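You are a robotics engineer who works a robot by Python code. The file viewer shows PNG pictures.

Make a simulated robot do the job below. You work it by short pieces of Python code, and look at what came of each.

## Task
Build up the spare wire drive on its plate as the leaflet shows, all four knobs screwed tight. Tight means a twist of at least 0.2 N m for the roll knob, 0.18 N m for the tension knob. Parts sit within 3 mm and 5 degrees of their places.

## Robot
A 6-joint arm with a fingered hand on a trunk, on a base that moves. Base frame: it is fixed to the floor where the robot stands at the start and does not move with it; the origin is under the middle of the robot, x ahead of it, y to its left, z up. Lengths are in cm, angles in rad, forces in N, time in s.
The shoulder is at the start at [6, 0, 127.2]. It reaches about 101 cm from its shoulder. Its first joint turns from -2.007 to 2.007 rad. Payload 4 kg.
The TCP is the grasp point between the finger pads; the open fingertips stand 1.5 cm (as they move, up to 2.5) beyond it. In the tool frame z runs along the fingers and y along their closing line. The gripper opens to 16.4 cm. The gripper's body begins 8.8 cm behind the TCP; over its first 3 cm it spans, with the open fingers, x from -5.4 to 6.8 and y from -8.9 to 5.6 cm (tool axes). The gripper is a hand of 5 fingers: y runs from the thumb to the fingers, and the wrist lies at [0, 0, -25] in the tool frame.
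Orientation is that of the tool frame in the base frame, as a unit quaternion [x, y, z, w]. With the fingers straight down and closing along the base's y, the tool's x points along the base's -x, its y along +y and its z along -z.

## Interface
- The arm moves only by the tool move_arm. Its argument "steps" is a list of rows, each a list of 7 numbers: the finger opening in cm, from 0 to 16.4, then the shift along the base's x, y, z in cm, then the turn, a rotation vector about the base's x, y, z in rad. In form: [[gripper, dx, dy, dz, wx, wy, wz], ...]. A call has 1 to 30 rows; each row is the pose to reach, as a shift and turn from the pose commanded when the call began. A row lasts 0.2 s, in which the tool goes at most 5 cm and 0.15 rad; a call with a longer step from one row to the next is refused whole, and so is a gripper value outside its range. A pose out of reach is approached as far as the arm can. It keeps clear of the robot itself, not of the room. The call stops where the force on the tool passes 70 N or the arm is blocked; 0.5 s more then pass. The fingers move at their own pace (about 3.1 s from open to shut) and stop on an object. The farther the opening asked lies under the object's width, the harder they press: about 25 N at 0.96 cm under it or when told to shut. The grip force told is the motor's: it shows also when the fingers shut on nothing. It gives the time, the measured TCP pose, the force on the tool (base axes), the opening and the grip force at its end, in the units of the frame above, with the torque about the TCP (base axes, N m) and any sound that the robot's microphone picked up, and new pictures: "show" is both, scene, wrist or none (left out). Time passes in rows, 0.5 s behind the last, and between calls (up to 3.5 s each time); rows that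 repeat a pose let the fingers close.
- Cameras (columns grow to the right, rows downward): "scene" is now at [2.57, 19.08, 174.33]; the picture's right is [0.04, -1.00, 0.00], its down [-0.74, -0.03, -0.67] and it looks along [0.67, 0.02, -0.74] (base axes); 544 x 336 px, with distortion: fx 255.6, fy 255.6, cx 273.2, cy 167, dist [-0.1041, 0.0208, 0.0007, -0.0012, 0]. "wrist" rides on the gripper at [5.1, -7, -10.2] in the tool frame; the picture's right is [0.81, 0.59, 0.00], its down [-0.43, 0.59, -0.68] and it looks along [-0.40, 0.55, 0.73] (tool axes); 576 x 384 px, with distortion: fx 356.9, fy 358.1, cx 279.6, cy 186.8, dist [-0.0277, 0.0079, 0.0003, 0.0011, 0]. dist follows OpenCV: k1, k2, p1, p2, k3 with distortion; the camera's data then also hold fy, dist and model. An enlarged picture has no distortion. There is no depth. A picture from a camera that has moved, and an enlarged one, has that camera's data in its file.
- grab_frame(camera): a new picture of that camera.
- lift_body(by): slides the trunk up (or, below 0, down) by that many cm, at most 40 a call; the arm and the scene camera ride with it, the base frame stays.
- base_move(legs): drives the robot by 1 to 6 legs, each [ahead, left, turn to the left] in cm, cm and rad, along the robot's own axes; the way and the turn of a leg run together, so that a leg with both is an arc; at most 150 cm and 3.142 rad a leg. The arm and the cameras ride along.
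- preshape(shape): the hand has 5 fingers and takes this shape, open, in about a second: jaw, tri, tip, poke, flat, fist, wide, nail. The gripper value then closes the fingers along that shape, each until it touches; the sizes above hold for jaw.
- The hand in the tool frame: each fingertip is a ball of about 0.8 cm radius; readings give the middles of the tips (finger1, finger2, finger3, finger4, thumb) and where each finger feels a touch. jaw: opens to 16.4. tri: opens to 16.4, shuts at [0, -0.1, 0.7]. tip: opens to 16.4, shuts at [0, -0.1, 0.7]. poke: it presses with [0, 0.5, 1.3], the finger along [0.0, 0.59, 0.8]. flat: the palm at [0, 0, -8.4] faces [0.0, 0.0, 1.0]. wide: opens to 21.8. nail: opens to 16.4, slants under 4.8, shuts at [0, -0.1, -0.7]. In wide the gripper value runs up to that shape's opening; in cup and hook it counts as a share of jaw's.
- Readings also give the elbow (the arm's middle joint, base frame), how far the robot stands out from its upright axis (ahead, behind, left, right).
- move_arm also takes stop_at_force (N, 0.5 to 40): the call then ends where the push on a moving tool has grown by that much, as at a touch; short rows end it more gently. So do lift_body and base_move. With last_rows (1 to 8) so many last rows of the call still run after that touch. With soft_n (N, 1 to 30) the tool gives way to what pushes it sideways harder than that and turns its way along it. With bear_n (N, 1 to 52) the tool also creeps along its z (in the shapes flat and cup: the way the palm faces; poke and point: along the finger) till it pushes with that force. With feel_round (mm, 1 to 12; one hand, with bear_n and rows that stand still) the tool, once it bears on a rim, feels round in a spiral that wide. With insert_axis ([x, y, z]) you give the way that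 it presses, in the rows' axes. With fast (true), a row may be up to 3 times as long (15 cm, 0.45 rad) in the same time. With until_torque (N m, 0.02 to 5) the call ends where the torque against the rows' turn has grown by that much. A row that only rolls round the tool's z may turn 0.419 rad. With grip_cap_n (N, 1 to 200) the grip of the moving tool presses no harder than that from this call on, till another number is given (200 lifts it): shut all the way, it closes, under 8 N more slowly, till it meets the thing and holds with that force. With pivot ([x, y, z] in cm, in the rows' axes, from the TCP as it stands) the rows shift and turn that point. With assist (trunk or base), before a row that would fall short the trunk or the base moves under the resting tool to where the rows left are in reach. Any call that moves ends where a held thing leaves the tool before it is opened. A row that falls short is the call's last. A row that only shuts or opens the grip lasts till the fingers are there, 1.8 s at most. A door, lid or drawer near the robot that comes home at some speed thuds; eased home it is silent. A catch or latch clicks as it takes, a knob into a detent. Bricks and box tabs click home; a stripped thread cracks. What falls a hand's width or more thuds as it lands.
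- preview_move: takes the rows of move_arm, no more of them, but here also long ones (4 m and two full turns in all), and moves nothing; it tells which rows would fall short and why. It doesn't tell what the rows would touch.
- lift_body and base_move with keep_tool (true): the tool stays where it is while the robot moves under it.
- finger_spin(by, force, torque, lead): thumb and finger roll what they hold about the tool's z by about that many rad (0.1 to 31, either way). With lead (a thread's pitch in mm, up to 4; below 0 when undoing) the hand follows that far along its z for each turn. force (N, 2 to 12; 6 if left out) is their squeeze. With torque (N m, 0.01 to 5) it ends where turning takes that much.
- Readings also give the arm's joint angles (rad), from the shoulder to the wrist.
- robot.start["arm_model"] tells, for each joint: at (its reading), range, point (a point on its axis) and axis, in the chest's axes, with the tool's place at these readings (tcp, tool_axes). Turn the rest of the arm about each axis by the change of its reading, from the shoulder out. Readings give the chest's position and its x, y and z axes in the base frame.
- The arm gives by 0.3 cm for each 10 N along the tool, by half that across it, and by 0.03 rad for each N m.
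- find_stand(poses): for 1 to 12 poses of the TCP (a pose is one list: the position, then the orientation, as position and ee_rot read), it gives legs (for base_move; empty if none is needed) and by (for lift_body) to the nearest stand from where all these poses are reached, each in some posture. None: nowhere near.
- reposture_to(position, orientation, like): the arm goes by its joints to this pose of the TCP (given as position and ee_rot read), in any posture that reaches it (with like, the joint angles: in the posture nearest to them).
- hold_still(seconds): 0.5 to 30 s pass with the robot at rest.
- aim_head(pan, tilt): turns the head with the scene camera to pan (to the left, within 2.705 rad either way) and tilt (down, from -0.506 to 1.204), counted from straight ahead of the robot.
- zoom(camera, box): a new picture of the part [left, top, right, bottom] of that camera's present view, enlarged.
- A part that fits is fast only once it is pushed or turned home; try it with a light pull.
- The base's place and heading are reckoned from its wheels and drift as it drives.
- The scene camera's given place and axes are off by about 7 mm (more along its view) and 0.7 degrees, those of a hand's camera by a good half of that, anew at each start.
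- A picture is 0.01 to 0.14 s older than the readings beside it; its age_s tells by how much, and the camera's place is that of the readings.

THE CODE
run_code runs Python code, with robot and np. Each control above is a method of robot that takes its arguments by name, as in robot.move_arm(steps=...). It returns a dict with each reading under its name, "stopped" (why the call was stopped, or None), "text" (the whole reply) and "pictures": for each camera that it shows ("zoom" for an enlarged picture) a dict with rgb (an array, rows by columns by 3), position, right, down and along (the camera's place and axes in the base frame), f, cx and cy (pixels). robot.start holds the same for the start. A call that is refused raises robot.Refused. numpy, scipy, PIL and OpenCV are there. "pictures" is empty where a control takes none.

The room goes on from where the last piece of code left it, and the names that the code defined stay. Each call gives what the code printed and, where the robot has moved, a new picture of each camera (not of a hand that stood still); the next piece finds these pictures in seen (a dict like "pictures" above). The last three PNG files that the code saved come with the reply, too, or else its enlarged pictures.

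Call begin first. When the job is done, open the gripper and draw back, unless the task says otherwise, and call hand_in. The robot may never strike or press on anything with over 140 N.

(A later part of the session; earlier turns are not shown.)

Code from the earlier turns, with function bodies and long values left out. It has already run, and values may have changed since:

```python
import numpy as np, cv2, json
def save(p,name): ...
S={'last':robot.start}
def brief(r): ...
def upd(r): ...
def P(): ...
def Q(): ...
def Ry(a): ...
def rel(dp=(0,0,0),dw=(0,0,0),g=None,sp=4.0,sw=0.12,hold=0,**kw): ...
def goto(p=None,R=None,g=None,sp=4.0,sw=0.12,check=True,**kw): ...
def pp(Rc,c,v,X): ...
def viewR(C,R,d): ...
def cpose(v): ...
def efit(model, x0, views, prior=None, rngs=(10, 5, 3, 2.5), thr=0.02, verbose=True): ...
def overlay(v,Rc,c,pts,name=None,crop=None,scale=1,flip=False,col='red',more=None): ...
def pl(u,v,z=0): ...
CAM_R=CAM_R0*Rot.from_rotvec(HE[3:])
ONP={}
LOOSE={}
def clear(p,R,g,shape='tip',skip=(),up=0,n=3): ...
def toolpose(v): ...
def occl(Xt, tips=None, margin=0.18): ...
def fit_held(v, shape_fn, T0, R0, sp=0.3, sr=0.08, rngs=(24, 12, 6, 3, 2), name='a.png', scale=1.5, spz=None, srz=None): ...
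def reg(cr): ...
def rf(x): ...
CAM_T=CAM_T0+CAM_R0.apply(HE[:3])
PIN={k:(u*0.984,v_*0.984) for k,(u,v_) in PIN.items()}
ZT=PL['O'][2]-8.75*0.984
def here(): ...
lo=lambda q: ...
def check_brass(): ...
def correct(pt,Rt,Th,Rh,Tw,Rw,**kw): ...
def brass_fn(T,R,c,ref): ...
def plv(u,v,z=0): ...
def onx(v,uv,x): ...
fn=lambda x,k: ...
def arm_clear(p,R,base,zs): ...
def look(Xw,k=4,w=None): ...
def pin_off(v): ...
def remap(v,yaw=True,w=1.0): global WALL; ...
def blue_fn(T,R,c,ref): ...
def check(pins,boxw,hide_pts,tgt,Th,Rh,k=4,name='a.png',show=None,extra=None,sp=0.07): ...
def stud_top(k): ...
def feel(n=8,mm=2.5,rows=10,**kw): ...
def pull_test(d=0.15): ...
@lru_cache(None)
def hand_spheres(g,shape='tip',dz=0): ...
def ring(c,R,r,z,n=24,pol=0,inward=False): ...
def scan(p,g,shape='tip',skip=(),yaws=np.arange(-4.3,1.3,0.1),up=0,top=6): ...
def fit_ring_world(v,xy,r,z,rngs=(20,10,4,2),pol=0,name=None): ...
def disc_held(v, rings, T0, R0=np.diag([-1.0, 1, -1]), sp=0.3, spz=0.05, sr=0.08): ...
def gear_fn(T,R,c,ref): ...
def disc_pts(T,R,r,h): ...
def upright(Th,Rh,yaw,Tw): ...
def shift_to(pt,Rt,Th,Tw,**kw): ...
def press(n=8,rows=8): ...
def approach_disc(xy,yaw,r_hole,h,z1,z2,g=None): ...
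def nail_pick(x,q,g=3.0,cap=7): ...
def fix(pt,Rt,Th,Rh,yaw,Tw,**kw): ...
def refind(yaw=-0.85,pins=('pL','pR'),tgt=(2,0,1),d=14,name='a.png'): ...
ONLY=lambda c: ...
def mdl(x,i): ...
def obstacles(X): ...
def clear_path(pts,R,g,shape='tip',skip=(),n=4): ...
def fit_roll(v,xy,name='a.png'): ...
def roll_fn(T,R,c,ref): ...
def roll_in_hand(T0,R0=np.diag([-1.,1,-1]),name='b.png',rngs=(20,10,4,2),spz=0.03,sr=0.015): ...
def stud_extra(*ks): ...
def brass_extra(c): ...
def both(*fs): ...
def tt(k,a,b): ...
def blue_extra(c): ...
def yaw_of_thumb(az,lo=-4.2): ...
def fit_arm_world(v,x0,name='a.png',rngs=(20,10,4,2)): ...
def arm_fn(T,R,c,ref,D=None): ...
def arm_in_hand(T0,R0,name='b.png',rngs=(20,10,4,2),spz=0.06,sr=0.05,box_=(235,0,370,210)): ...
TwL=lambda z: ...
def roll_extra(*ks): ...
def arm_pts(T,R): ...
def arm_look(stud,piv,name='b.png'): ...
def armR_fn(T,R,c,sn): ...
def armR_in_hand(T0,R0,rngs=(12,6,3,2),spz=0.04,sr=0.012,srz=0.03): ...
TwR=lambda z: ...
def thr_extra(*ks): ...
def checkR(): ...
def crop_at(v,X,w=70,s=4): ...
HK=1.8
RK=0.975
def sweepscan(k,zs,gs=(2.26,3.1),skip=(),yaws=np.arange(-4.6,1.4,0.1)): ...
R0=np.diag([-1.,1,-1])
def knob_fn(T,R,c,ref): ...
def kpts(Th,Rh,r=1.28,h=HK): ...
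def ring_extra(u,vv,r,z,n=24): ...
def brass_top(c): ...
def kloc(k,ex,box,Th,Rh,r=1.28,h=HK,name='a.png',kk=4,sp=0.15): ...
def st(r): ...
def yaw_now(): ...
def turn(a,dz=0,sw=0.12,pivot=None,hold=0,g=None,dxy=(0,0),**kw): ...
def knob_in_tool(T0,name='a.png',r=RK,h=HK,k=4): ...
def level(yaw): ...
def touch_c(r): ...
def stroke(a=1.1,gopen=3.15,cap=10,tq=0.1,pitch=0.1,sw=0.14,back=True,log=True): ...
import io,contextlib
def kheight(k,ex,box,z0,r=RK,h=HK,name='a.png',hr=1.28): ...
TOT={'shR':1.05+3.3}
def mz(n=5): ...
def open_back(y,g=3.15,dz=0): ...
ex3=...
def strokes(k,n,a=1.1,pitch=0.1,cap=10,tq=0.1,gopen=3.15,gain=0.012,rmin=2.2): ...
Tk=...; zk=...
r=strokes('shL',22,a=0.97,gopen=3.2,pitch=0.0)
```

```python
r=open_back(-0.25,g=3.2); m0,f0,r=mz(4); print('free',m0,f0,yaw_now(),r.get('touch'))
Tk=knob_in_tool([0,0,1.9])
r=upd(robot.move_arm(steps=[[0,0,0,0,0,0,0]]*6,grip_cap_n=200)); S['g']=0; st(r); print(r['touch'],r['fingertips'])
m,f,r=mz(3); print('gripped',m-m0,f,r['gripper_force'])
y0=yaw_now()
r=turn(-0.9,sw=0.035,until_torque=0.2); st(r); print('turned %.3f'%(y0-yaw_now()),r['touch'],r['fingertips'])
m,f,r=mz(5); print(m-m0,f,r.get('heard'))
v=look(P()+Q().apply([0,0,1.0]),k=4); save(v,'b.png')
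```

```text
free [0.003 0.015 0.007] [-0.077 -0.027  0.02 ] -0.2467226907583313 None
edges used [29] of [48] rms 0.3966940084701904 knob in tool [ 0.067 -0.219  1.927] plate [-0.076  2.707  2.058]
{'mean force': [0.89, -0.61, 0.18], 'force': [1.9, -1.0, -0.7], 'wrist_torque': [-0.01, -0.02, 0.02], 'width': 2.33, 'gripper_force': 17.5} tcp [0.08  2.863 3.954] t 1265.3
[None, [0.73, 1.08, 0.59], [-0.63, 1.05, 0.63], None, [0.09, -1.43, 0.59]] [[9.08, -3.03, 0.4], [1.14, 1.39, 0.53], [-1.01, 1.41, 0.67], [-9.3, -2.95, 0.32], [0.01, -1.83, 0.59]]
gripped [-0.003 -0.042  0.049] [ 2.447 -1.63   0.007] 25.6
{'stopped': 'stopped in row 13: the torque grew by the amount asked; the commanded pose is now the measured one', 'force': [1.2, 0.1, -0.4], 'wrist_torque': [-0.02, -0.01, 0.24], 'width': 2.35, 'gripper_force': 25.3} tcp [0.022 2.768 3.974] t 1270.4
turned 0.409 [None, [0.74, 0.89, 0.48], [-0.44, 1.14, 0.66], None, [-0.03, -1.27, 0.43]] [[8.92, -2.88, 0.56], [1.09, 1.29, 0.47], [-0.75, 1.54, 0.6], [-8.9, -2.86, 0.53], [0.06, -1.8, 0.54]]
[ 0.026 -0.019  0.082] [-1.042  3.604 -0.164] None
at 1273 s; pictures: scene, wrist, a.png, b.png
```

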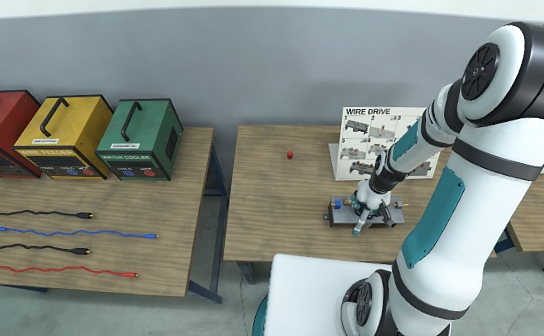

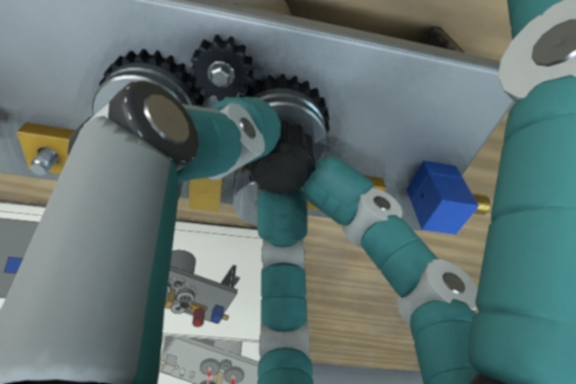

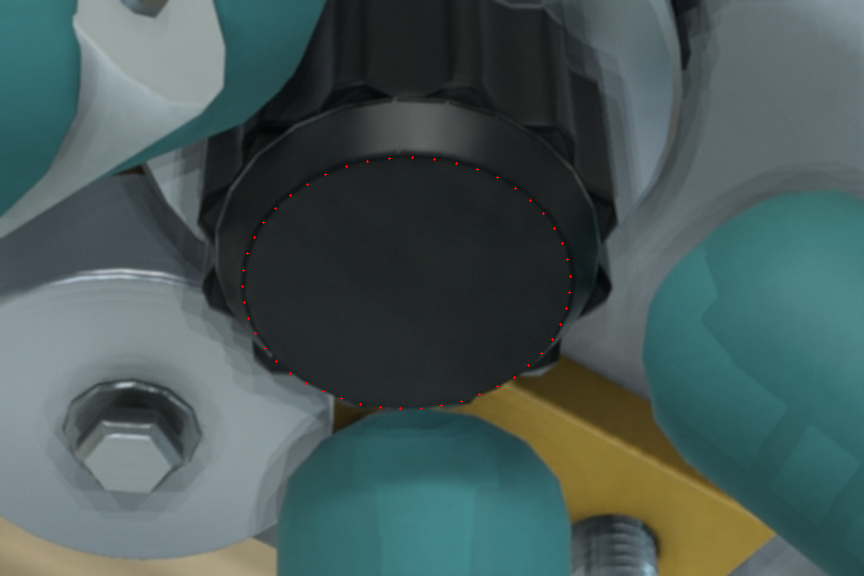

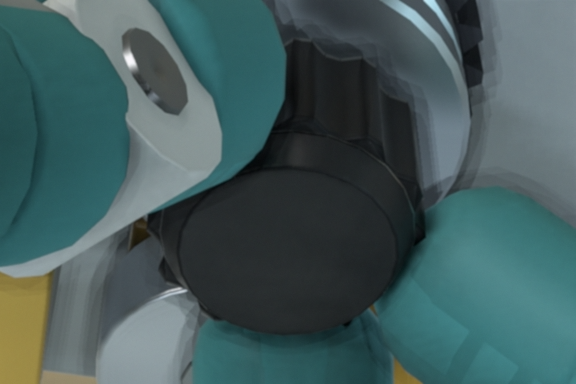

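```python
r=open_back(-0.25,g=3.3); print(yaw_now(),r.get('touch'),r['fingertips'])
Tk=knob_in_tool([0,0,1.9])
r=rel(Q().apply(Tk-[0.03,-0.02,1.84]),hold=1); Tk=knob_in_tool([0,0,1.85])
r=upd(robot.move_arm(steps=[[0,0,0,0,0,0,0]]*6,grip_cap_n=200)); S['g']=0; st(r); print(r['touch'],r['fingertips'])
m,f,r=mz(3); print('gripped',m-m0,f,r['gripper_force'])
y0=yaw_now()
for i in range(14):
    r=turn(-0.04,sw=0.02,until_torque=0.2); m,f,r2=mz(2); print('turned %.3f'%(y0-yaw_now()),r['wrist_torque'][2],'M',m-m0,'F',f,r2['fingertips'][1:3],r2['fingertips'][4],r['stopped'] or '',r.get('heard') or '')
    if (m-m0)[2]>0.29: break
v=look(P()+Q().apply([0,0,1.0]),k=4); save(v,'b.png')
```

```text
-0.24672778047253652 None [[11.2, -3.83, -1.1], [1.36, 1.99, 0.68], [-1.41, 1.86, 0.68], [-11.12, -3.6, -1.1], [-0.01, -2.4, 0.7]]
edges used [24] of [48] rms 0.5380703700524858 knob in tool [ 0.139 -0.209  1.759] plate [-0.133  2.588  2.145]
edges used [33] of [48] rms 0.4106596991739526 knob in tool [-0.006  0.139  1.948] plate [-0.143  2.519  1.995]
{'mean force': [-0.34, 1.19, 0.13], 'force': [-0.9, 2.5, -0.2], 'wrist_torque': [0.06, 0.03, 0.03], 'width': 2.15, 'gripper_force': 24.1} tcp [-0.169  2.533  3.934] t 1279.7
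[None, [0.73, 1.12, 0.67], [-0.89, 1.17, 0.63], None, [-0.08, -1.15, 0.59]] [[9.14, -2.9, 0.58], [1.07, 1.58, 0.77], [-1.21, 1.57, 0.6], [-8.86, -2.91, 0.46], [0.02, -1.52, 0.57]]
gripped [ 0.044 -0.012  0.006] [-0.94  1.83  0.03] 23.0
turned 0.034 0.06 M [0.037 0.005 0.033] F [-0.29   1.685 -3.235] [[1.07, 1.58, 0.77], [-1.05, 1.75, 0.62]] [-0.01, -1.62, 0.49]  
turned 0.073 0.08 M [ 0.048 -0.025  0.087] F [-0.155  1.13  -0.61 ] [[1.07, 1.58, 0.77], [-1.08, 1.65, 0.53]] [0.02, -1.57, 0.61]  
turned 0.119 0.09 M [-0.007 -0.005  0.082] F [-0.08   2.455 -3.64 ] [[1.07, 1.58, 0.77], [-1.08, 1.65, 0.53]] [0.02, -1.57, 0.61]  
turned 0.154 0.07 M [-0.003 -0.01   0.078] F [-0.24   2.335 -4.05 ] [[1.07, 1.58, 0.77], [-1.08, 1.65, 0.53]] [0.02, -1.57, 0.61]  
turned 0.195 0.11 M [0.003 0.    0.122] F [-0.545  2.46  -3.755] [[1.07, 1.58, 0.77], [-1.08, 1.65, 0.53]] [0.02, -1.57, 0.61]  
turned 0.234 0.12 M [-0.003 -0.01   0.103] F [-0.6    2.24  -3.805] [[1.07, 1.58, 0.77], [-1.08, 1.65, 0.53]] [0.02, -1.57, 0.61]  
turned 0.275 0.1 M [ 0.037 -0.01   0.112] F [-1.02   3.    -1.035] [[1.07, 1.58, 0.77], [-1.08, 1.65, 0.53]] [0.02, -1.57, 0.61]  
turned 0.315 0.16 M [0.023 0.005 0.107] F [-0.92   2.59  -0.855] [[1.07, 1.58, 0.77], [-1.17, 1.54, 0.6]] [0.02, -1.57, 0.61]  
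turned 0.355 0.16 M [-0.007 -0.005  0.112] F [-1.29   2.015 -0.345] [[1.07, 1.58, 0.77], [-1.11, 1.61, 0.57]] [0.02, -1.57, 0.61]  
turned 0.395 0.18 M [0.048 0.005 0.158] F [-1.125  4.73   0.14 ] [[1.07, 1.58, 0.77], [-1.11, 1.61, 0.57]] [0.02, -1.57, 0.61]  
turned 0.433 0.17 M [ 0.012 -0.01   0.182] F [-1.36   2.135 -0.325] [[1.04, 1.49, 0.72], [-1.11, 1.61, 0.57]] [0.02, -1.57, 0.61]  
turned 0.469 0.24 M [ 0.023 -0.015  0.242] F [-0.515  1.705 -0.355] [[1.22, 1.42, 0.69], [-1.11, 1.61, 0.57]] [0.02, -1.57, 0.61]  
turned 0.503 0.29 M [ 0.032 -0.025  0.307] F [ 0.01   1.71  -0.555] [[1.22, 1.42, 0.69], [-1.11, 1.61, 0.57]] [0.02, -1.57, 0.61]
at 1306 s; pictures: scene, wrist, a.png, b.png
```

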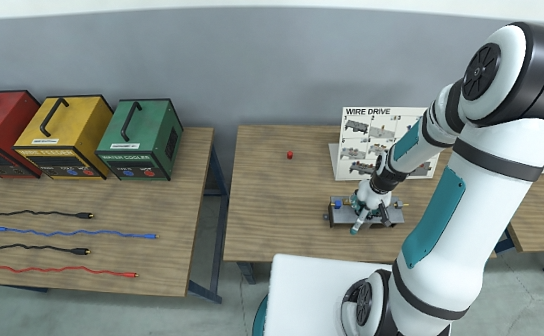

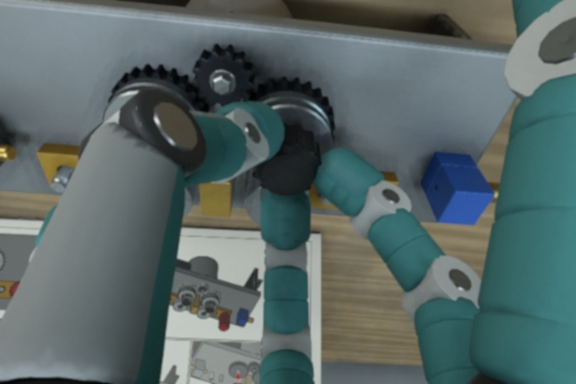

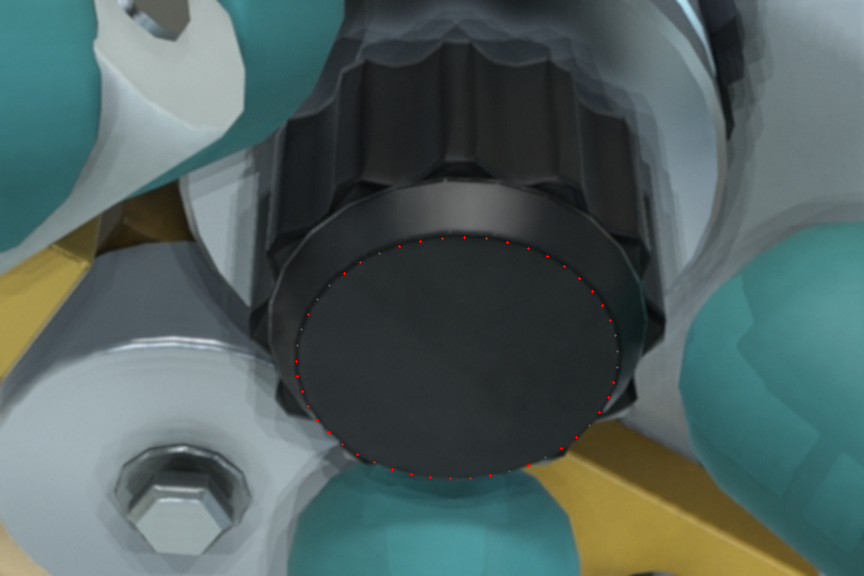

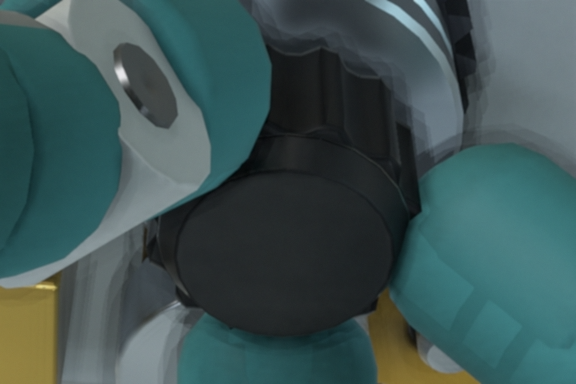

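```python
from scipy.ndimage import map_coordinates
def ribs(T0,r=RK,h=HK,rr=1.2,zz_=(0.45,1.25),N=12,name='a.png',k=5):
    v=look(P()+Q().apply([0,0,T0[2]-h*0.6]),k=k,w=(58,58))
    with contextlib.redirect_stdout(io.StringIO()):
        T,R_=fit_held(v,lambda T,R,c,ref:ring(T,R,r,h,n=48),np.array(T0,float),R0,sp=0.3,spz=0.15,sr=0.004,srz=0.001,rngs=(24,12,6,3,2),name=name,scale=1.2)
    a0=np.arctan2(CAM_T[1],CAM_T[0]); th=np.radians(np.arange(-45,60,0.5)); zs=np.linspace(*zz_,12)
    X=np.array([[T+[rr*np.cos(a0+t),rr*np.sin(a0+t),-z] for t in th] for z in zs]).reshape(-1,3)
    uv=pp(CAM_R.as_matrix(),CAM_T,v,X); g=v['rgb'].astype(float).mean(2)
    I=map_coordinates(g,[uv[:,1],uv[:,0]],order=1).reshape(len(zs),-1).mean(0)
    from scipy.ndimage import gaussian_filter1d as gf
    J=I/gf(I,30)-1; ph=np.degrees(np.angle((J*np.exp(1j*N*th)*np.hanning(len(th))).sum()))/N
    print('knob in tool',T,'rib phase %.1f deg'%ph,'yaw %.3f'%yaw_now()); return dict(T=T,J=J,ph=ph,yaw=yaw_now())
def rib_shift(a,b,per=30):
    from scipy.ndimage import shift as sh
    w=np.hanning(len(a['J'])); ds=np.arange(-per,per+0.01,0.2)
    c=[(w*sh(a['J'],d,order=1,mode='nearest')*b['J']).sum() for d in ds]; d=ds[int(np.argmax(c))]*0.5
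    print('knob turned clockwise by %.1f deg (mod %d)'%(d-np.degrees(b['yaw']-a['yaw']),per),'corr %.2f'%(max(c)/np.sqrt((w*a['J']**2).sum()*(w*b['J']**2).sum())))
r=open_back(-0.247,g=3.3); A=ribs([0,0.05,1.9])
r=upd(robot.move_arm(steps=[[0,0,0,0,0,0,0]]*6,grip_cap_n=200)); S['g']=0; st(r)
y0=yaw_now()
for i in range(16):
    r=turn(-0.04,sw=0.02,until_torque=0.2); m,f,r2=mz(2); print('turned %.3f'%(y0-yaw_now()),r['wrist_torque'][2],'M',m-m0,'F',f,r2['fingertips'][1:3],r2['fingertips'][4],r['stopped'] or '',r.get('heard') or '')
    if (m-m0)[2]>0.23: break
r=open_back(-0.247,g=3.3); B=ribs(A['T'],name='b.png'); rib_shift(A,B)
```

```text
knob in tool [-0.095  0.188  2.017] rib phase 0.2 deg yaw -0.259
{'mean force': [0.73, 0.49, 0.16], 'force': [0.6, 1.0, 1.0], 'wrist_torque': [0.03, -0.04, -0.01], 'width': 2.21, 'gripper_force': 21.6} tcp [-0.355  2.469  3.974] t 1311.9
turned 0.031 -0.03 M [ 0.057 -0.04  -0.038] F [2.25  1.81  0.035] [[1.15, 1.47, 0.61], [-1.17, 1.68, 0.71]] [-0.05, -1.51, 0.54]  
turned 0.071 -0.02 M [ 0.048 -0.02   0.007] F [-0.38  1.96 -0.23] [[1.15, 1.47, 0.61], [-1.13, 1.74, 0.72]] [-0.05, -1.51, 0.54]  
turned 0.111 0.05 M [ 0.033 -0.025  0.022] F [-2.185 -0.745  0.085] [[1.13, 1.35, 0.52], [-1.13, 1.74, 0.72]] [-0.05, -1.51, 0.54]  
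turned 0.146 0.15 M [-0.003 -0.015  0.082] F [-2.655 -0.72   0.09 ] [[1.13, 1.35, 0.52], [-1.04, 1.74, 0.61]] [0.01, -1.63, 0.52]  
turned 0.185 0.16 M [ 0.018 -0.005  0.167] F [-3.085  1.28  -0.01 ] [[1.13, 1.35, 0.52], [-1.13, 1.66, 0.53]] [-0.03, -1.57, 0.49]  
turned 0.222 0.19 M [ 0.023 -0.01   0.242] F [-2.765  1.795  0.17 ] [[1.13, 1.35, 0.52], [-1.09, 1.7, 0.56]] [-0.03, -1.57, 0.49]  
knob in tool [-0.01   0.064  1.923] rib phase 1.0 deg yaw -0.249
knob turned clockwise by 0.4 deg (mod 30) corr 0.96
at 1325 s; pictures: scene, wrist, a.png, b.png
```

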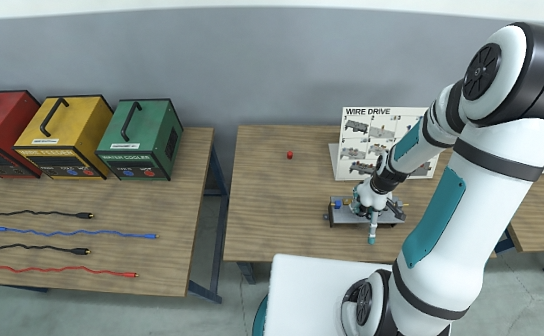

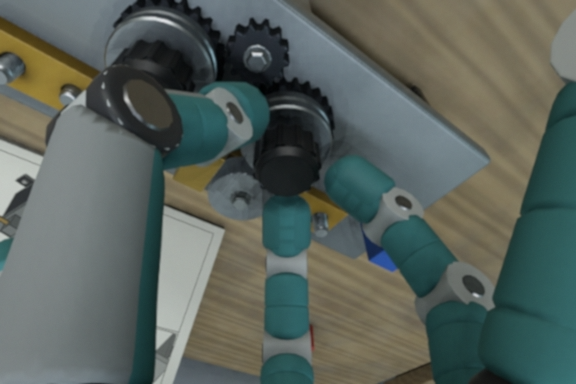

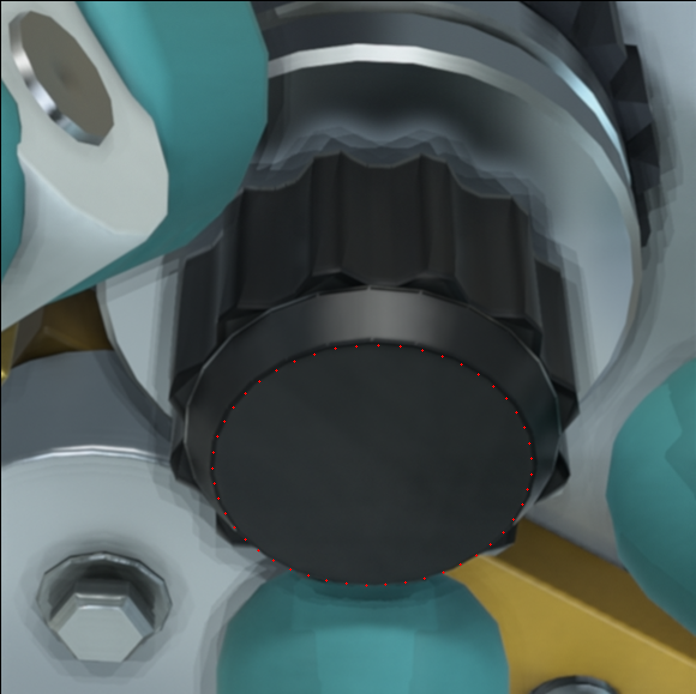

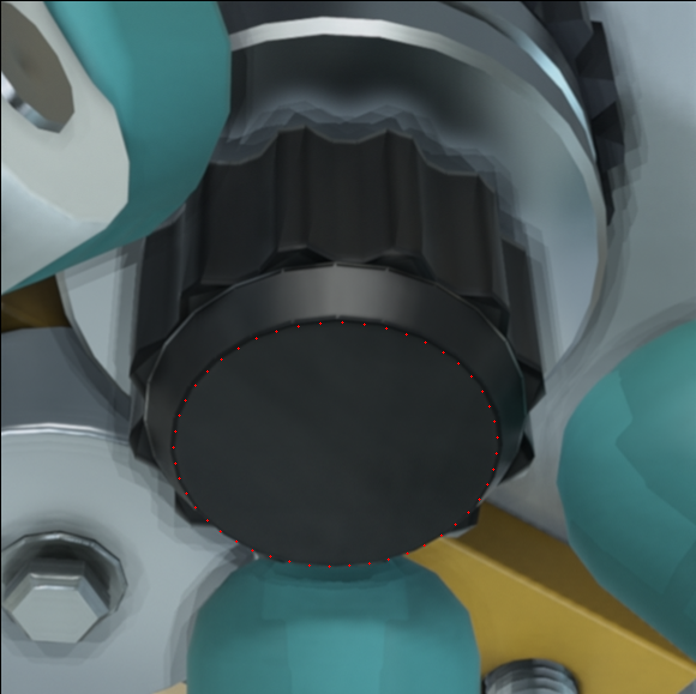

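```python
r=rel([0,0,5],sp=1.0); st(r)
ONP['knobL']=('cyl',0,2.706,2.0,1.28,1.45); ONP['knobLtop']=('cyl',0,2.706,3.45,1.08,0.35)
sweepscan('shR',[3.98],gs=(2.26,3.3),skip=('knobR','knobRtop','rollR','gearR','shR'),yaws=np.arange(-3.0,-1.6,0.1))
p=pl(*PIN['shR'],9); r=goto(p,Ry(-2.3),sp=2,hold=1)
r=goto(pl(*PIN['shR'],5.6),Ry(-2.3),sp=1,hold=1); Tk=knob_in_tool([0,0,3.6]); print(yaw_now())
```

```text
{'force': [0.2, 0.0, 0.4], 'wrist_torque': [0.0, 0.0, -0.01], 'width': 3.38, 'gripper_force': 0.0} tcp [-0.01   2.51   9.144] t 1326.8
-3.0 (0.06, 'knobLtop', 'th') | -2.9 (0.15, 'knobLtop', 'th') | -2.8 (0.31, 'knobLtop', 'th') | -2.7 (0.54, 'knobLtop', 'th') | -2.6 (0.5, 'rollerR', 'f2') | -2.5 (0.48, 'rollerR', 'f2') | -2.4 (0.45, 'boltR', 'f2') | -2.3 (0.33, 'boltR', 'f2') | -2.2 (0.27, 'boltR', 'f2') | -2.1 (0.25, 'boltR', 'f2') | -2.0 (0.28, 'boltR', 'f2') | -1.9 (0.36, 'boltR', 'f2') | -1.8 (0.41, 'brass', 'f2') | -1.7 (0.15, 'brass', 'f2') | 
edges used [26] of [39] rms 0.5304509730559344 knob in tool [ 0.051 -0.191  3.455] plate [-0.082 -2.721  2.18 ]
3.98474055314604
at 1332 s; pictures: scene, wrist, a.png
```

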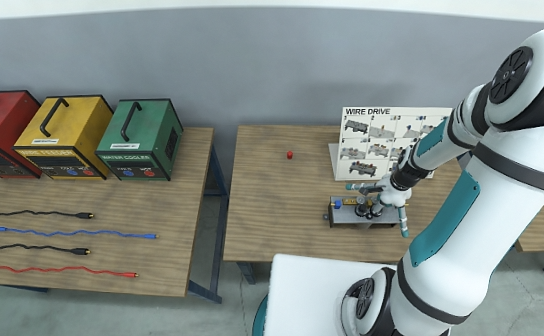

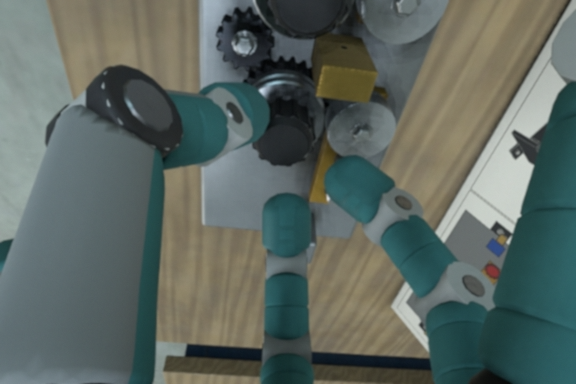

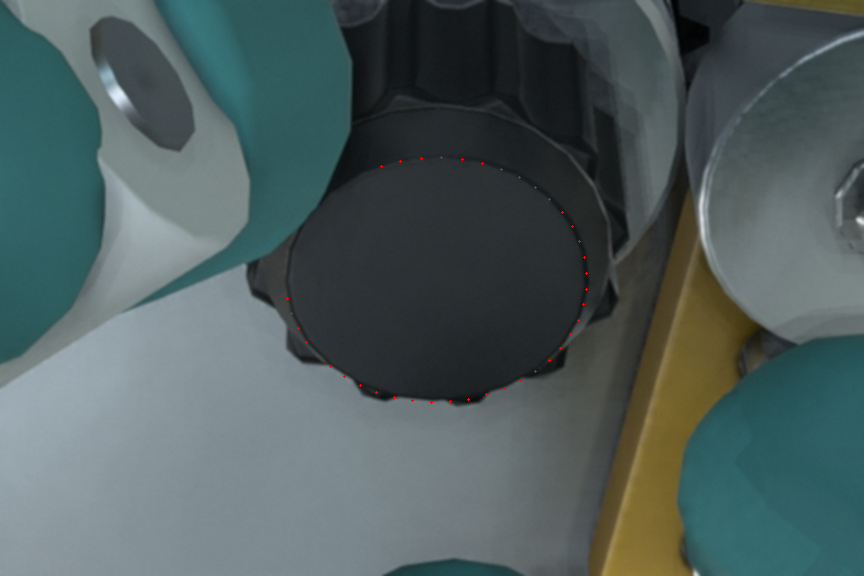

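```python
r=rel(Q().apply(Tk-[0.03,-0.06,1.85]),sp=0.6,hold=1,stop_at_force=4); st(r)
Tk=knob_in_tool([0,0,1.85]); d=Tk-[0.03,-0.02,1.86]
if np.linalg.norm(d)>0.1: r=rel(Q().apply(d*0.7),hold=1)
A=ribs([0,0,1.86]); yA=yaw_now(); m0,f0,r=mz(3)
def load(target,n=16,step=0.04):
    r=upd(robot.move_arm(steps=[[0,0,0,0,0,0,0]]*6,grip_cap_n=200)); S['g']=0; st(r)
    y0=yaw_now()
    for i in range(n):
        r=turn(-step,sw=step/2,until_torque=0.2); m,f,r2=mz(2); print('turned %.3f'%((y0-yaw_now()+np.pi)%(2*np.pi)-np.pi),r['wrist_torque'][2],'M',m-m0,'F',f,[t is not None for t in r2['touch']],r['stopped'] or '',r.get('heard') or '')
        if (m-m0)[2]>target or r.get('heard'): break
    m,f,r2=mz(4); print('held',m-m0,f,r2['touch'])
load(0.23,n=10)
r=open_back(yA,g=3.3); B=ribs(A['T'],name='b.png'); rib_shift(A,B)
```

```text
{'force': [-0.1, 0.6, -0.6], 'wrist_torque': [0.03, 0.02, -0.01], 'width': 3.38, 'gripper_force': 0.1} tcp [ 0.14  -2.561  3.984] t 1333.0
edges used [29] of [48] rms 0.36643495353287237 knob in tool [-0.073 -0.127  1.941] plate [-0.01  -2.518  2.043]
knob in tool [0.003 0.014 1.853] rib phase 5.3 deg yaw 3.985
{'mean force': [0.91, -0.83, 0.31], 'force': [-0.2, -1.0, 0.4], 'wrist_torque': [-0.03, -0.01, 0.05], 'width': 2.29, 'gripper_force': 24.2} tcp [-0.084 -2.592  3.874] t 1337.6
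turned 0.033 0.05 M [-0.01  -0.03   0.063] F [-0.15 -1.31  0.13] [False, True, True, False, True]  
turned 0.078 0.13 M [ 0.025 -0.04   0.098] F [2.865 0.23  0.015] [False, True, True, False, True]  
turned 0.110 0.09 M [ 0.015 -0.03   0.093] F [2.54  1.44  0.095] [False, True, True, False, True]  
turned 0.153 0.09 M [ 0.    -0.03   0.093] F [3.125 0.045 0.075] [False, True, True, False, True]  
turned 0.196 0.15 M [-0.025 -0.005  0.153] F [ 3.575  0.2   -0.085] [False, True, True, False, True]  
turned 0.231 0.21 M [-0.02   0.01   0.213] F [ 3.7   -0.045 -0.02 ] [False, True, True, False, True]  
turned 0.269 0.24 M [ 0.015 -0.05   0.248] F [4.825 1.84  0.325] [False, True, True, False, True]  
held [ 0.013 -0.015  0.258] [ 5.558  0.752 -0.272] [None, [0.64, 1.14, 0.55], [-0.7, 1.17, 0.61], None, [-0.1, -1.09, 0.54]]
knob in tool [0.002 0.076 1.783] rib phase 4.7 deg yaw 3.976
knob turned clockwise by 0.0 deg (mod 30) corr 0.98
at 1356 s; pictures: scene, wrist, a.png, b.png
```

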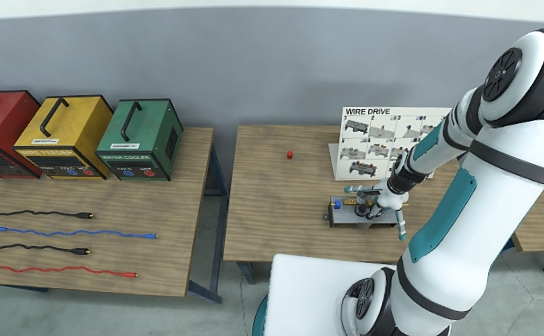

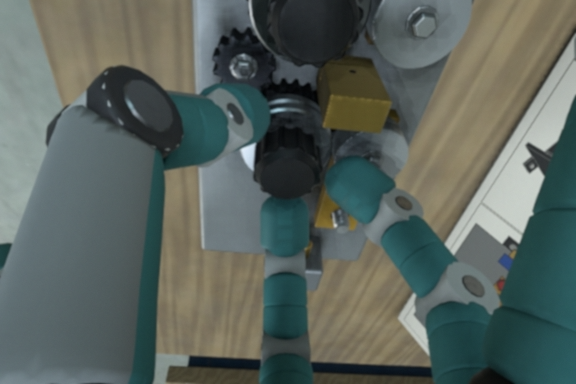

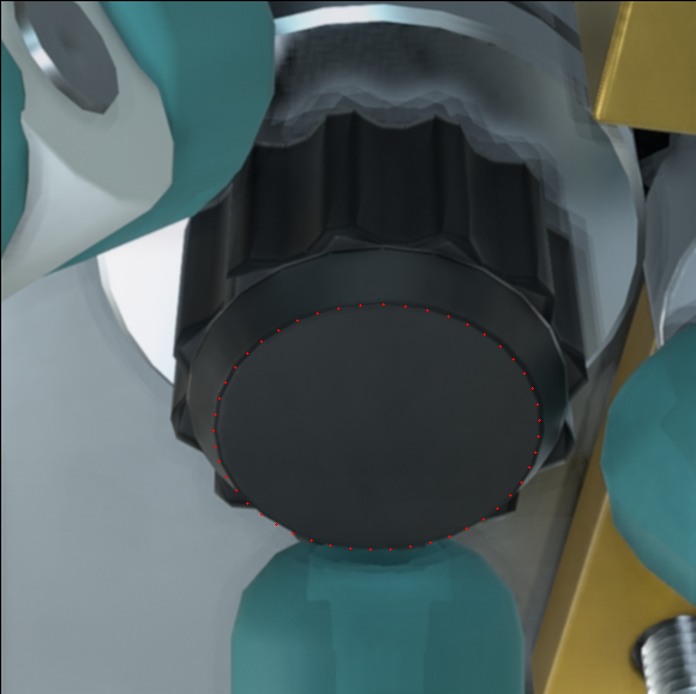

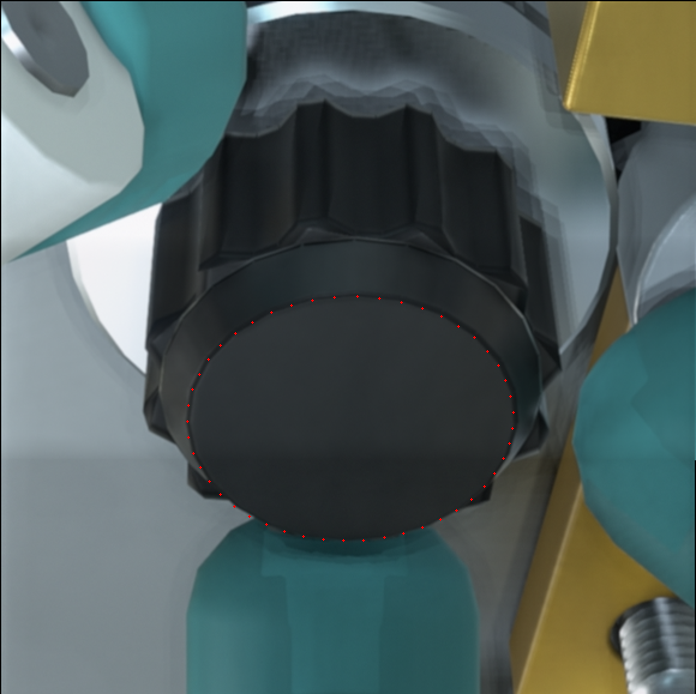

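```python
r=rel([0,0,6],sp=1.0); st(r)
xr=np.array(LOOSE['redL'][:2]); pg=np.array([*xr,ZT+3.6])
scan(pg,3.6,skip=('redL','table'),up=6,top=30)
for z in(4.45,5.1):
    print('z',z); sweepscan('sL',[z],gs=(2.0,3.0),skip=('sL','barL'))
```

```text
{'force': [0.9, -0.5, -0.3], 'wrist_torque': [-0.01, -0.01, 0.01], 'width': 3.34, 'gripper_force': 0.1} tcp [-0.093 -2.582  9.824] t 1357.5
   (11.59, -2.3, [(11.59, 'leaflet', 'f3'), (12.9, 'leafbase', 'f3')])
   (11.43, -2.4, [(11.43, 'leaflet', 'f3'), (12.89, 'leafbase', 'f3')])
   (11.38, -2.7, [(11.38, 'leaflet', 'f3'), (11.61, 'wall', 'f1')])
   (11.34, -2.5, [(11.34, 'leaflet', 'f3'), (12.91, 'leafbase', 'f3')])
   (11.32, -2.6, [(11.32, 'leaflet', 'f3'), (12.38, 'wall', 'f1')])
   (11.23, -2.2, [(11.23, 'leaflet', 'f4'), (11.91, 'leafbase', 'f4')])
   (10.94, -2.8, [(10.94, 'wall', 'f1'), (11.52, 'leaflet', 'f3')])
   (10.49, -0.2, [(10.49, 'leaflet', 'cam'), (10.86, 'leafbase', 'f4')])
   (10.36, -2.9, [(10.36, 'wall', 'f1'), (11.72, 'leaflet', 'f3')])
   (10.23, -2.1, [(10.23, 'leaflet', 'f4'), (10.98, 'leafbase', 'f4')])
   (10.21, -3.8, [(10.21, 'wall', 'f1'), (11.32, 'leaflet', 'f2')])
   (10.15, -3.9, [(10.15, 'wall', 'cam'), (11.34, 'leaflet', 'f2')])
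   (10.1, -4.0, [(10.1, 'wall', 'cam'), (10.56, 'leafbase', 'f1')])
   (9.91, -0.3, [(9.91, 'leafbase', 'f4'), (11.37, 'leaflet', 'cam')])
   (9.89, -3.0, [(9.89, 'wall', 'f1'), (11.99, 'leaflet', 'f3')])
   (9.77, -3.7, [(9.77, 'wall', 'f1'), (11.38, 'leaflet', 'f2')])
   (9.66, -0.1, [(9.66, 'leaflet', 'cam'), (10.58, 'wall', 'f4')])
   (9.65, -4.1, [(9.65, 'leafbase', 'f1'), (10.16, 'wall', 'cam')])
   (9.53, -3.1, [(9.53, 'wall', 'f1'), (12.32, 'leaflet', 'f3')])
   (9.44, -3.6, [(9.44, 'wall', 'f1'), (11.51, 'leaflet', 'f2')])
   (9.31, -2.0, [(9.31, 'leaflet', 'f4'), (10.11, 'leafbase', 'f4')])
   (9.28, -3.2, [(9.28, 'wall', 'f1'), (12.33, 'leaflet', 'palm')])
   (9.23, -3.5, [(9.23, 'wall', 'f1'), (11.71, 'leaflet', 'f2')])
   (9.15, -3.3, [(9.15, 'wall', 'f1'), (12.15, 'leaflet', 'palm')])
   (9.13, -3.4, [(9.13, 'wall', 'f1'), (11.97, 'leaflet', 'f2')])
   (9.08, -0.4, [(9.08, 'leafbase', 'f4'), (11.75, 'leaflet', 'th')])
   (8.88, -0.0, [(8.88, 'leaflet', 'cam'), (10.07, 'wall', 'f4')])
   (8.86, -4.2, [(8.86, 'leafbase', 'f1'), (10.3, 'wall', 'cam')])
   (8.45, -1.9, [(8.45, 'leaflet', 'f4'), (9.33, 'leafbase', 'f4')])
   (8.4, -0.5, [(8.4, 'leafbase', 'f4'), (12.03, 'leaflet', 'th')])
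z 4.45
-4.6 (0.7, 'blue', 'f3') | -4.5 (0.86, 'blue', 'f3') | -4.4 (0.8, 'knobLtop', 'f2') | -4.3 (0.78, 'knobLtop', 'f2') | -4.2 (0.82, 'knobLtop', 'f2') | -4.1 (0.93, 'knobLtop', 'f2') | -4.0 (1.1, 'knobLtop', 'f2') | -3.9 (1.22, 'rollerL', 'f2') | -3.8 (1.19, 'rollerL', 'f2') | -3.7 (1.17, 'rollerL', 'f2') | -3.6 (1.18, 'blue', 'th') | -3.5 (1.02, 'blue', 'th') | -3.4 (0.84, 'blue', 'th') | -3.3 (0.65, 'blue', 'th') | -3.2 (0.48, 'blue', 'th') | -3.1 (0.33, 'blue', 'th') | -3.0 (0.21, 'blue', 'th') | -2.9 (0.15, 'blue', 'th') | -2.8 (0.14, 'blue', 'th') | -2.7 (0.16, 'blue', 'th') | -2.6 (0.2, 'blue', 'th') | -2.5 (0.25, 'blue', 'th') | -2.4 (0.32, 'blue', 'th') | -2.3 (0.42, 'blue', 'th') | -2.2 (0.54, 'blue', 'th') | -2.1 (0.68, 'blue', 'th') | -2.0 (0.83, 'blue', 'th') | -1.9 (1.01, 'blue', 'th') | -1.8 (1.2, 'blue', 'th') | -1.7 (0.43, 'knobR', 'f4') | -1.6 (-0.19, 'knobRtop', 'f4') | -1.5 (-0.5, 'knobRtop', 'f4') | -1.4 (-0.19, 'knobRtop', 'f4') | -1.3 (0.43, 'knobR', 'f4') | -1.2 (0.67, 'brass', 'f4') | -1.1 (0.86, 'boltR', 'f4') | -1.0 (1.04, 'blue', 'f2') | -0.9 (0.86, 'blue', 'f2') | -0.8 (0.67, 'blue', 'f2') | -0.7 (0.5, 'blue', 'f2') | -0.6 (0.35, 'blue', 'f2') | -0.5 (0.23, 'blue', 'f2') | -0.4 (0.15, 'blue', 'f2') | -0.3 (0.14, 'blue', 'f2') | -0.2 (0.16, 'blue', 'f2') | -0.1 (0.19, 'blue', 'f2') | -0.0 (0.24, 'blue', 'f2') | 0.1 (0.31, 'blue', 'f2') | 0.2 (0.41, 'blue', 'f2') | 0.3 (0.52, 'blue', 'f2') | 0.4 (0.66, 'blue', 'f2') | 0.5 (0.6, 'blue', 'f3') | 0.6 (0.43, 'blue', 'f3') | 0.7 (0.29, 'blue', 'f3') | 0.8 (0.19, 'blue', 'f3') | 0.9 (-0.13, 'knobRtop', 'f1') | 1.0 (-0.49, 'knobRtop', 'f1') | 1.1 (-0.26, 'knobRtop', 'f1') | 1.2 (0.21, 'blue', 'f3') | 1.3 (0.27, 'blue', 'f3') | 
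z 5.1
-4.6 (1.16, 'blue', 'f3') | -4.5 (1.28, 'blue', 'f3') | -4.4 (1.29, 'knobLtop', 'f2') | -4.3 (1.27, 'knobLtop', 'f2') | -4.2 (1.3, 'knobLtop', 'f2') | -4.1 (1.39, 'knobLtop', 'f2') | -4.0 (1.52, 'knobLtop', 'f2') | -3.9 (1.7, 'knobLtop', 'f2') | -3.8 (1.78, 'rollerL', 'f2') | -3.7 (1.69, 'blue', 'th') | -3.6 (1.55, 'blue', 'th') | -3.5 (1.42, 'blue', 'th') | -3.4 (1.27, 'blue', 'th') | -3.3 (1.12, 'blue', 'th') | -3.2 (1.0, 'blue', 'th') | -3.1 (0.89, 'blue', 'th') | -3.0 (0.82, 'blue', 'th') | -2.9 (0.78, 'blue', 'th') | -2.8 (0.77, 'blue', 'th') | -2.7 (0.79, 'blue', 'th') | -2.6 (0.81, 'blue', 'th') | -2.5 (0.84, 'blue', 'th') | -2.4 (0.89, 'blue', 'th') | -2.3 (0.95, 'blue', 'th') | -2.2 (1.04, 'blue', 'th') | -2.1 (1.14, 'blue', 'th') | -2.0 (1.26, 'blue', 'th') | -1.9 (1.41, 'blue', 'th') | -1.8 (1.5, 'knobR', 'f4') | -1.7 (0.75, 'knobRtop', 'f4') | -1.6 (0.2, 'knobRtop', 'f4') | -1.5 (0.04, 'knobRtop', 'f4') | -1.4 (0.2, 'knobRtop', 'f4') | -1.3 (0.75, 'knobRtop', 'f4') | -1.2 (1.02, 'brass', 'f4') | -1.1 (1.36, 'brass', 'f4') | -1.0 (1.43, 'blue', 'f2') | -0.9 (1.29, 'blue', 'f2') | -0.8 (1.14, 'blue', 'f2') | -0.7 (1.01, 'blue', 'f2') | -0.6 (0.91, 'blue', 'f2') | -0.5 (0.83, 'blue', 'f2') | -0.4 (0.78, 'blue', 'f2') | -0.3 (0.77, 'blue', 'f2') | -0.2 (0.78, 'blue', 'f2') | -0.1 (0.81, 'blue', 'f2') | -0.0 (0.84, 'blue', 'f2') | 0.1 (0.88, 'blue', 'f2') | 0.2 (0.95, 'blue', 'f2') | 0.3 (1.03, 'blue', 'f2') | 0.4 (1.13, 'blue', 'f2') | 0.5 (1.08, 'blue', 'f3') | 0.6 (0.96, 'blue', 'f3') | 0.7 (0.87, 'blue', 'f3') | 0.8 (0.8, 'blue', 'f3') | 0.9 (0.25, 'knobRtop', 'f1') | 1.0 (0.04, 'knobRtop', 'f1') | 1.1 (0.15, 'knobRtop', 'f1') | 1.2 (0.66, 'knobRtop', 'f1') | 1.3 (0.85, 'blue', 'f3') |
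at 1358 s; pictures: scene, wrist
```

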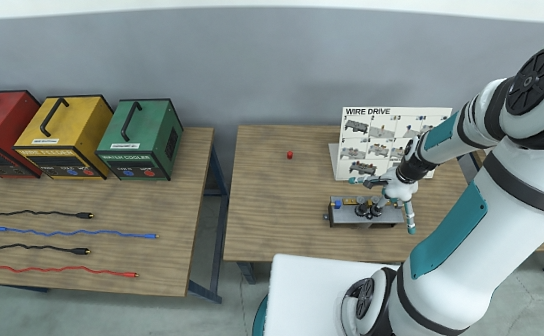

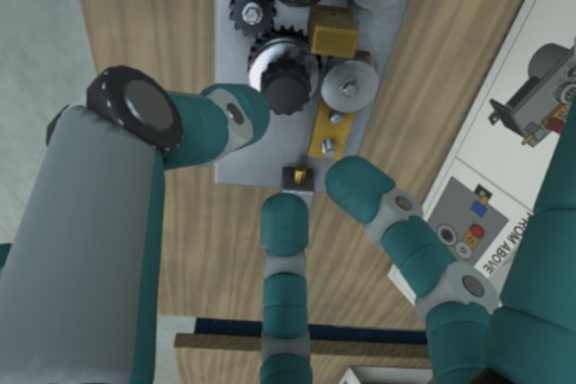

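```python
R=Ry(-2.4); way=[P(),np.array([72,46,P()[2]+1]),np.array([xr[0],xr[1],ZT+11])]
c=clear_path(way,R,3.6,'tip',()); print(c)
if c[0][0]>3:
    for w in way[1:]: r=goto(w,R,g=3.6,sp=3.5)
    p,R=viewR(np.array([*xr,ZT+2]),R,15); print(p-[0,0,ZT],clear(p,R,3.6))
    r=goto(np.array([*xr,ZT+7.5])+R.apply([-1.6,-1.6,0]),R,sp=2,hold=1); brief(r)
    vr=look([*xr,ZT+1.8],k=4); save(vr,'a.png')
```

```text
[(4.58, 'knobRtop', 'f3'), (4.63, 'knobLtop', 'th'), (4.91, 'knobR', 'f3'), (4.97, 'knobL', 'th')]
[94.813 59.108 12.975] [(10.11, 'redL', 'f3'), (11.48, 'table', 'f2'), (14.38, 'wall', 'f1')]
{'stopped': None, 'time_s': 1362.8, 'position': [93.77, 49.21, 89.17], 'ee_rot': [0.931, 0.365, 0.002, 0.001], 'force': [0.1, 0.8, -0.8], 'wrist_torque': [-0.01, 0.01, -0.01], 'width': 3.66, 'gripper_force': 0.1, 'joint angles': [-0.344, 1.005, 0.0, 1.443, 0.0, 0.689, 1.148]}
at 1363 s; pictures: scene, wrist, a.png
```

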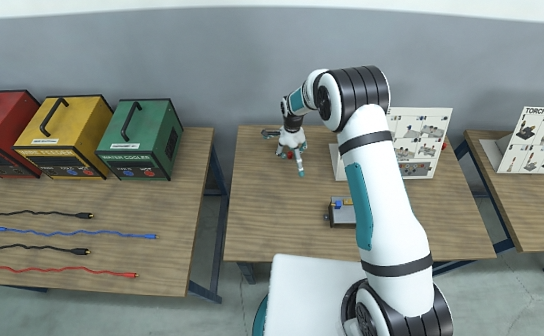

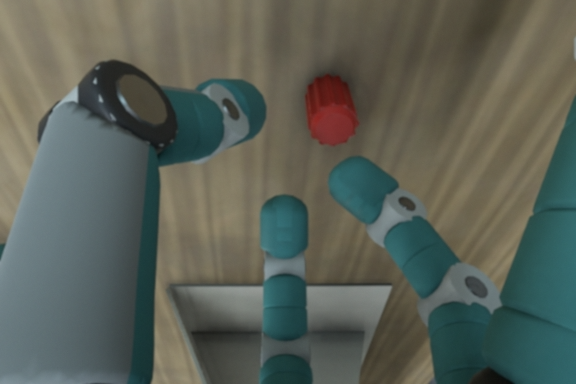

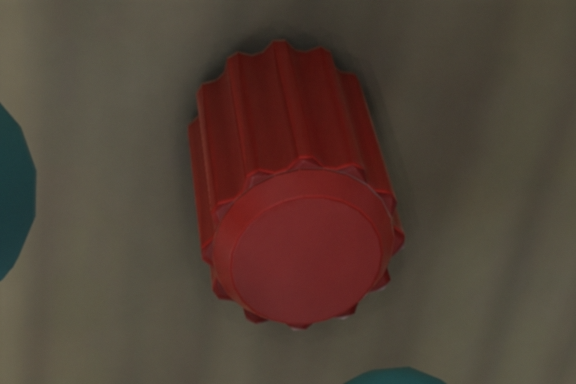

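```python
r=goto(np.array([*xr,ZT+5.6]),Ry(-1.2),sp=2,hold=1); print(clear(P(),Q(),3.6))
vr2=look([*xr,ZT+2.2],k=4); 
def vis_ring(v,c,r,z,n=48):
    pt,Rt=toolpose(v); sm=ring(c,np.eye(3),r,z,n=n); return ~occl(Rt.inv().apply(np.array([s[0] for s in sm])-pt),v['last']['fingertips'])
vs=[vr,vr2]
for v_ in vs:
    xx=fit_ring_world(v_,xr,0.86,3.5,rngs=(30,16,8,4,2)); print(xx)
VV=[vis_ring(v_,[*xx,ZT],0.86,3.5) for v_ in vs]
m=lambda x,i:(*cpose(vs[i]),[s for s,k in zip(ring([x[0],x[1],ZT],np.eye(3),x[3],x[2],n=48),VV[i]) if k])
xf,sd=efit(m,[*xx,3.5,0.86],vs,rngs=(14,8,4,2)); print(xf,sd)
for i,nm in enumerate(['a.png','b.png']):
    Rc,c=cpose(vs[i]); overlay(vs[i],Rc,c,m(xf,i)[2],nm,scale=2,more=[([s[0] for s in ring([xf[0],xf[1],ZT],np.eye(3),1.15,xf[2]-0.4,n=60)],'yellow'),([s[0] for s in ring([xf[0],xf[1],ZT],np.eye(3),1.15,0.2,n=60)],'lime')])
```

```text
[(1.33, 'redL', 'f3'), (4.25, 'table', 'f3'), (7.78, 'leaflet', 'f4')]
edges used [6] of [24] rms 0.1416473627157068
[95.944 49.032]
edges used [8] of [23] rms 0.22872449082041113
[95.883 48.959]
edges used [21, 16] of [48, 43] rms 0.3850839279394295
[96.005 48.914  3.329  0.871] [0.006 0.006 0.01  0.003]
at 1365 s; pictures: scene, wrist, a.png, b.png
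```

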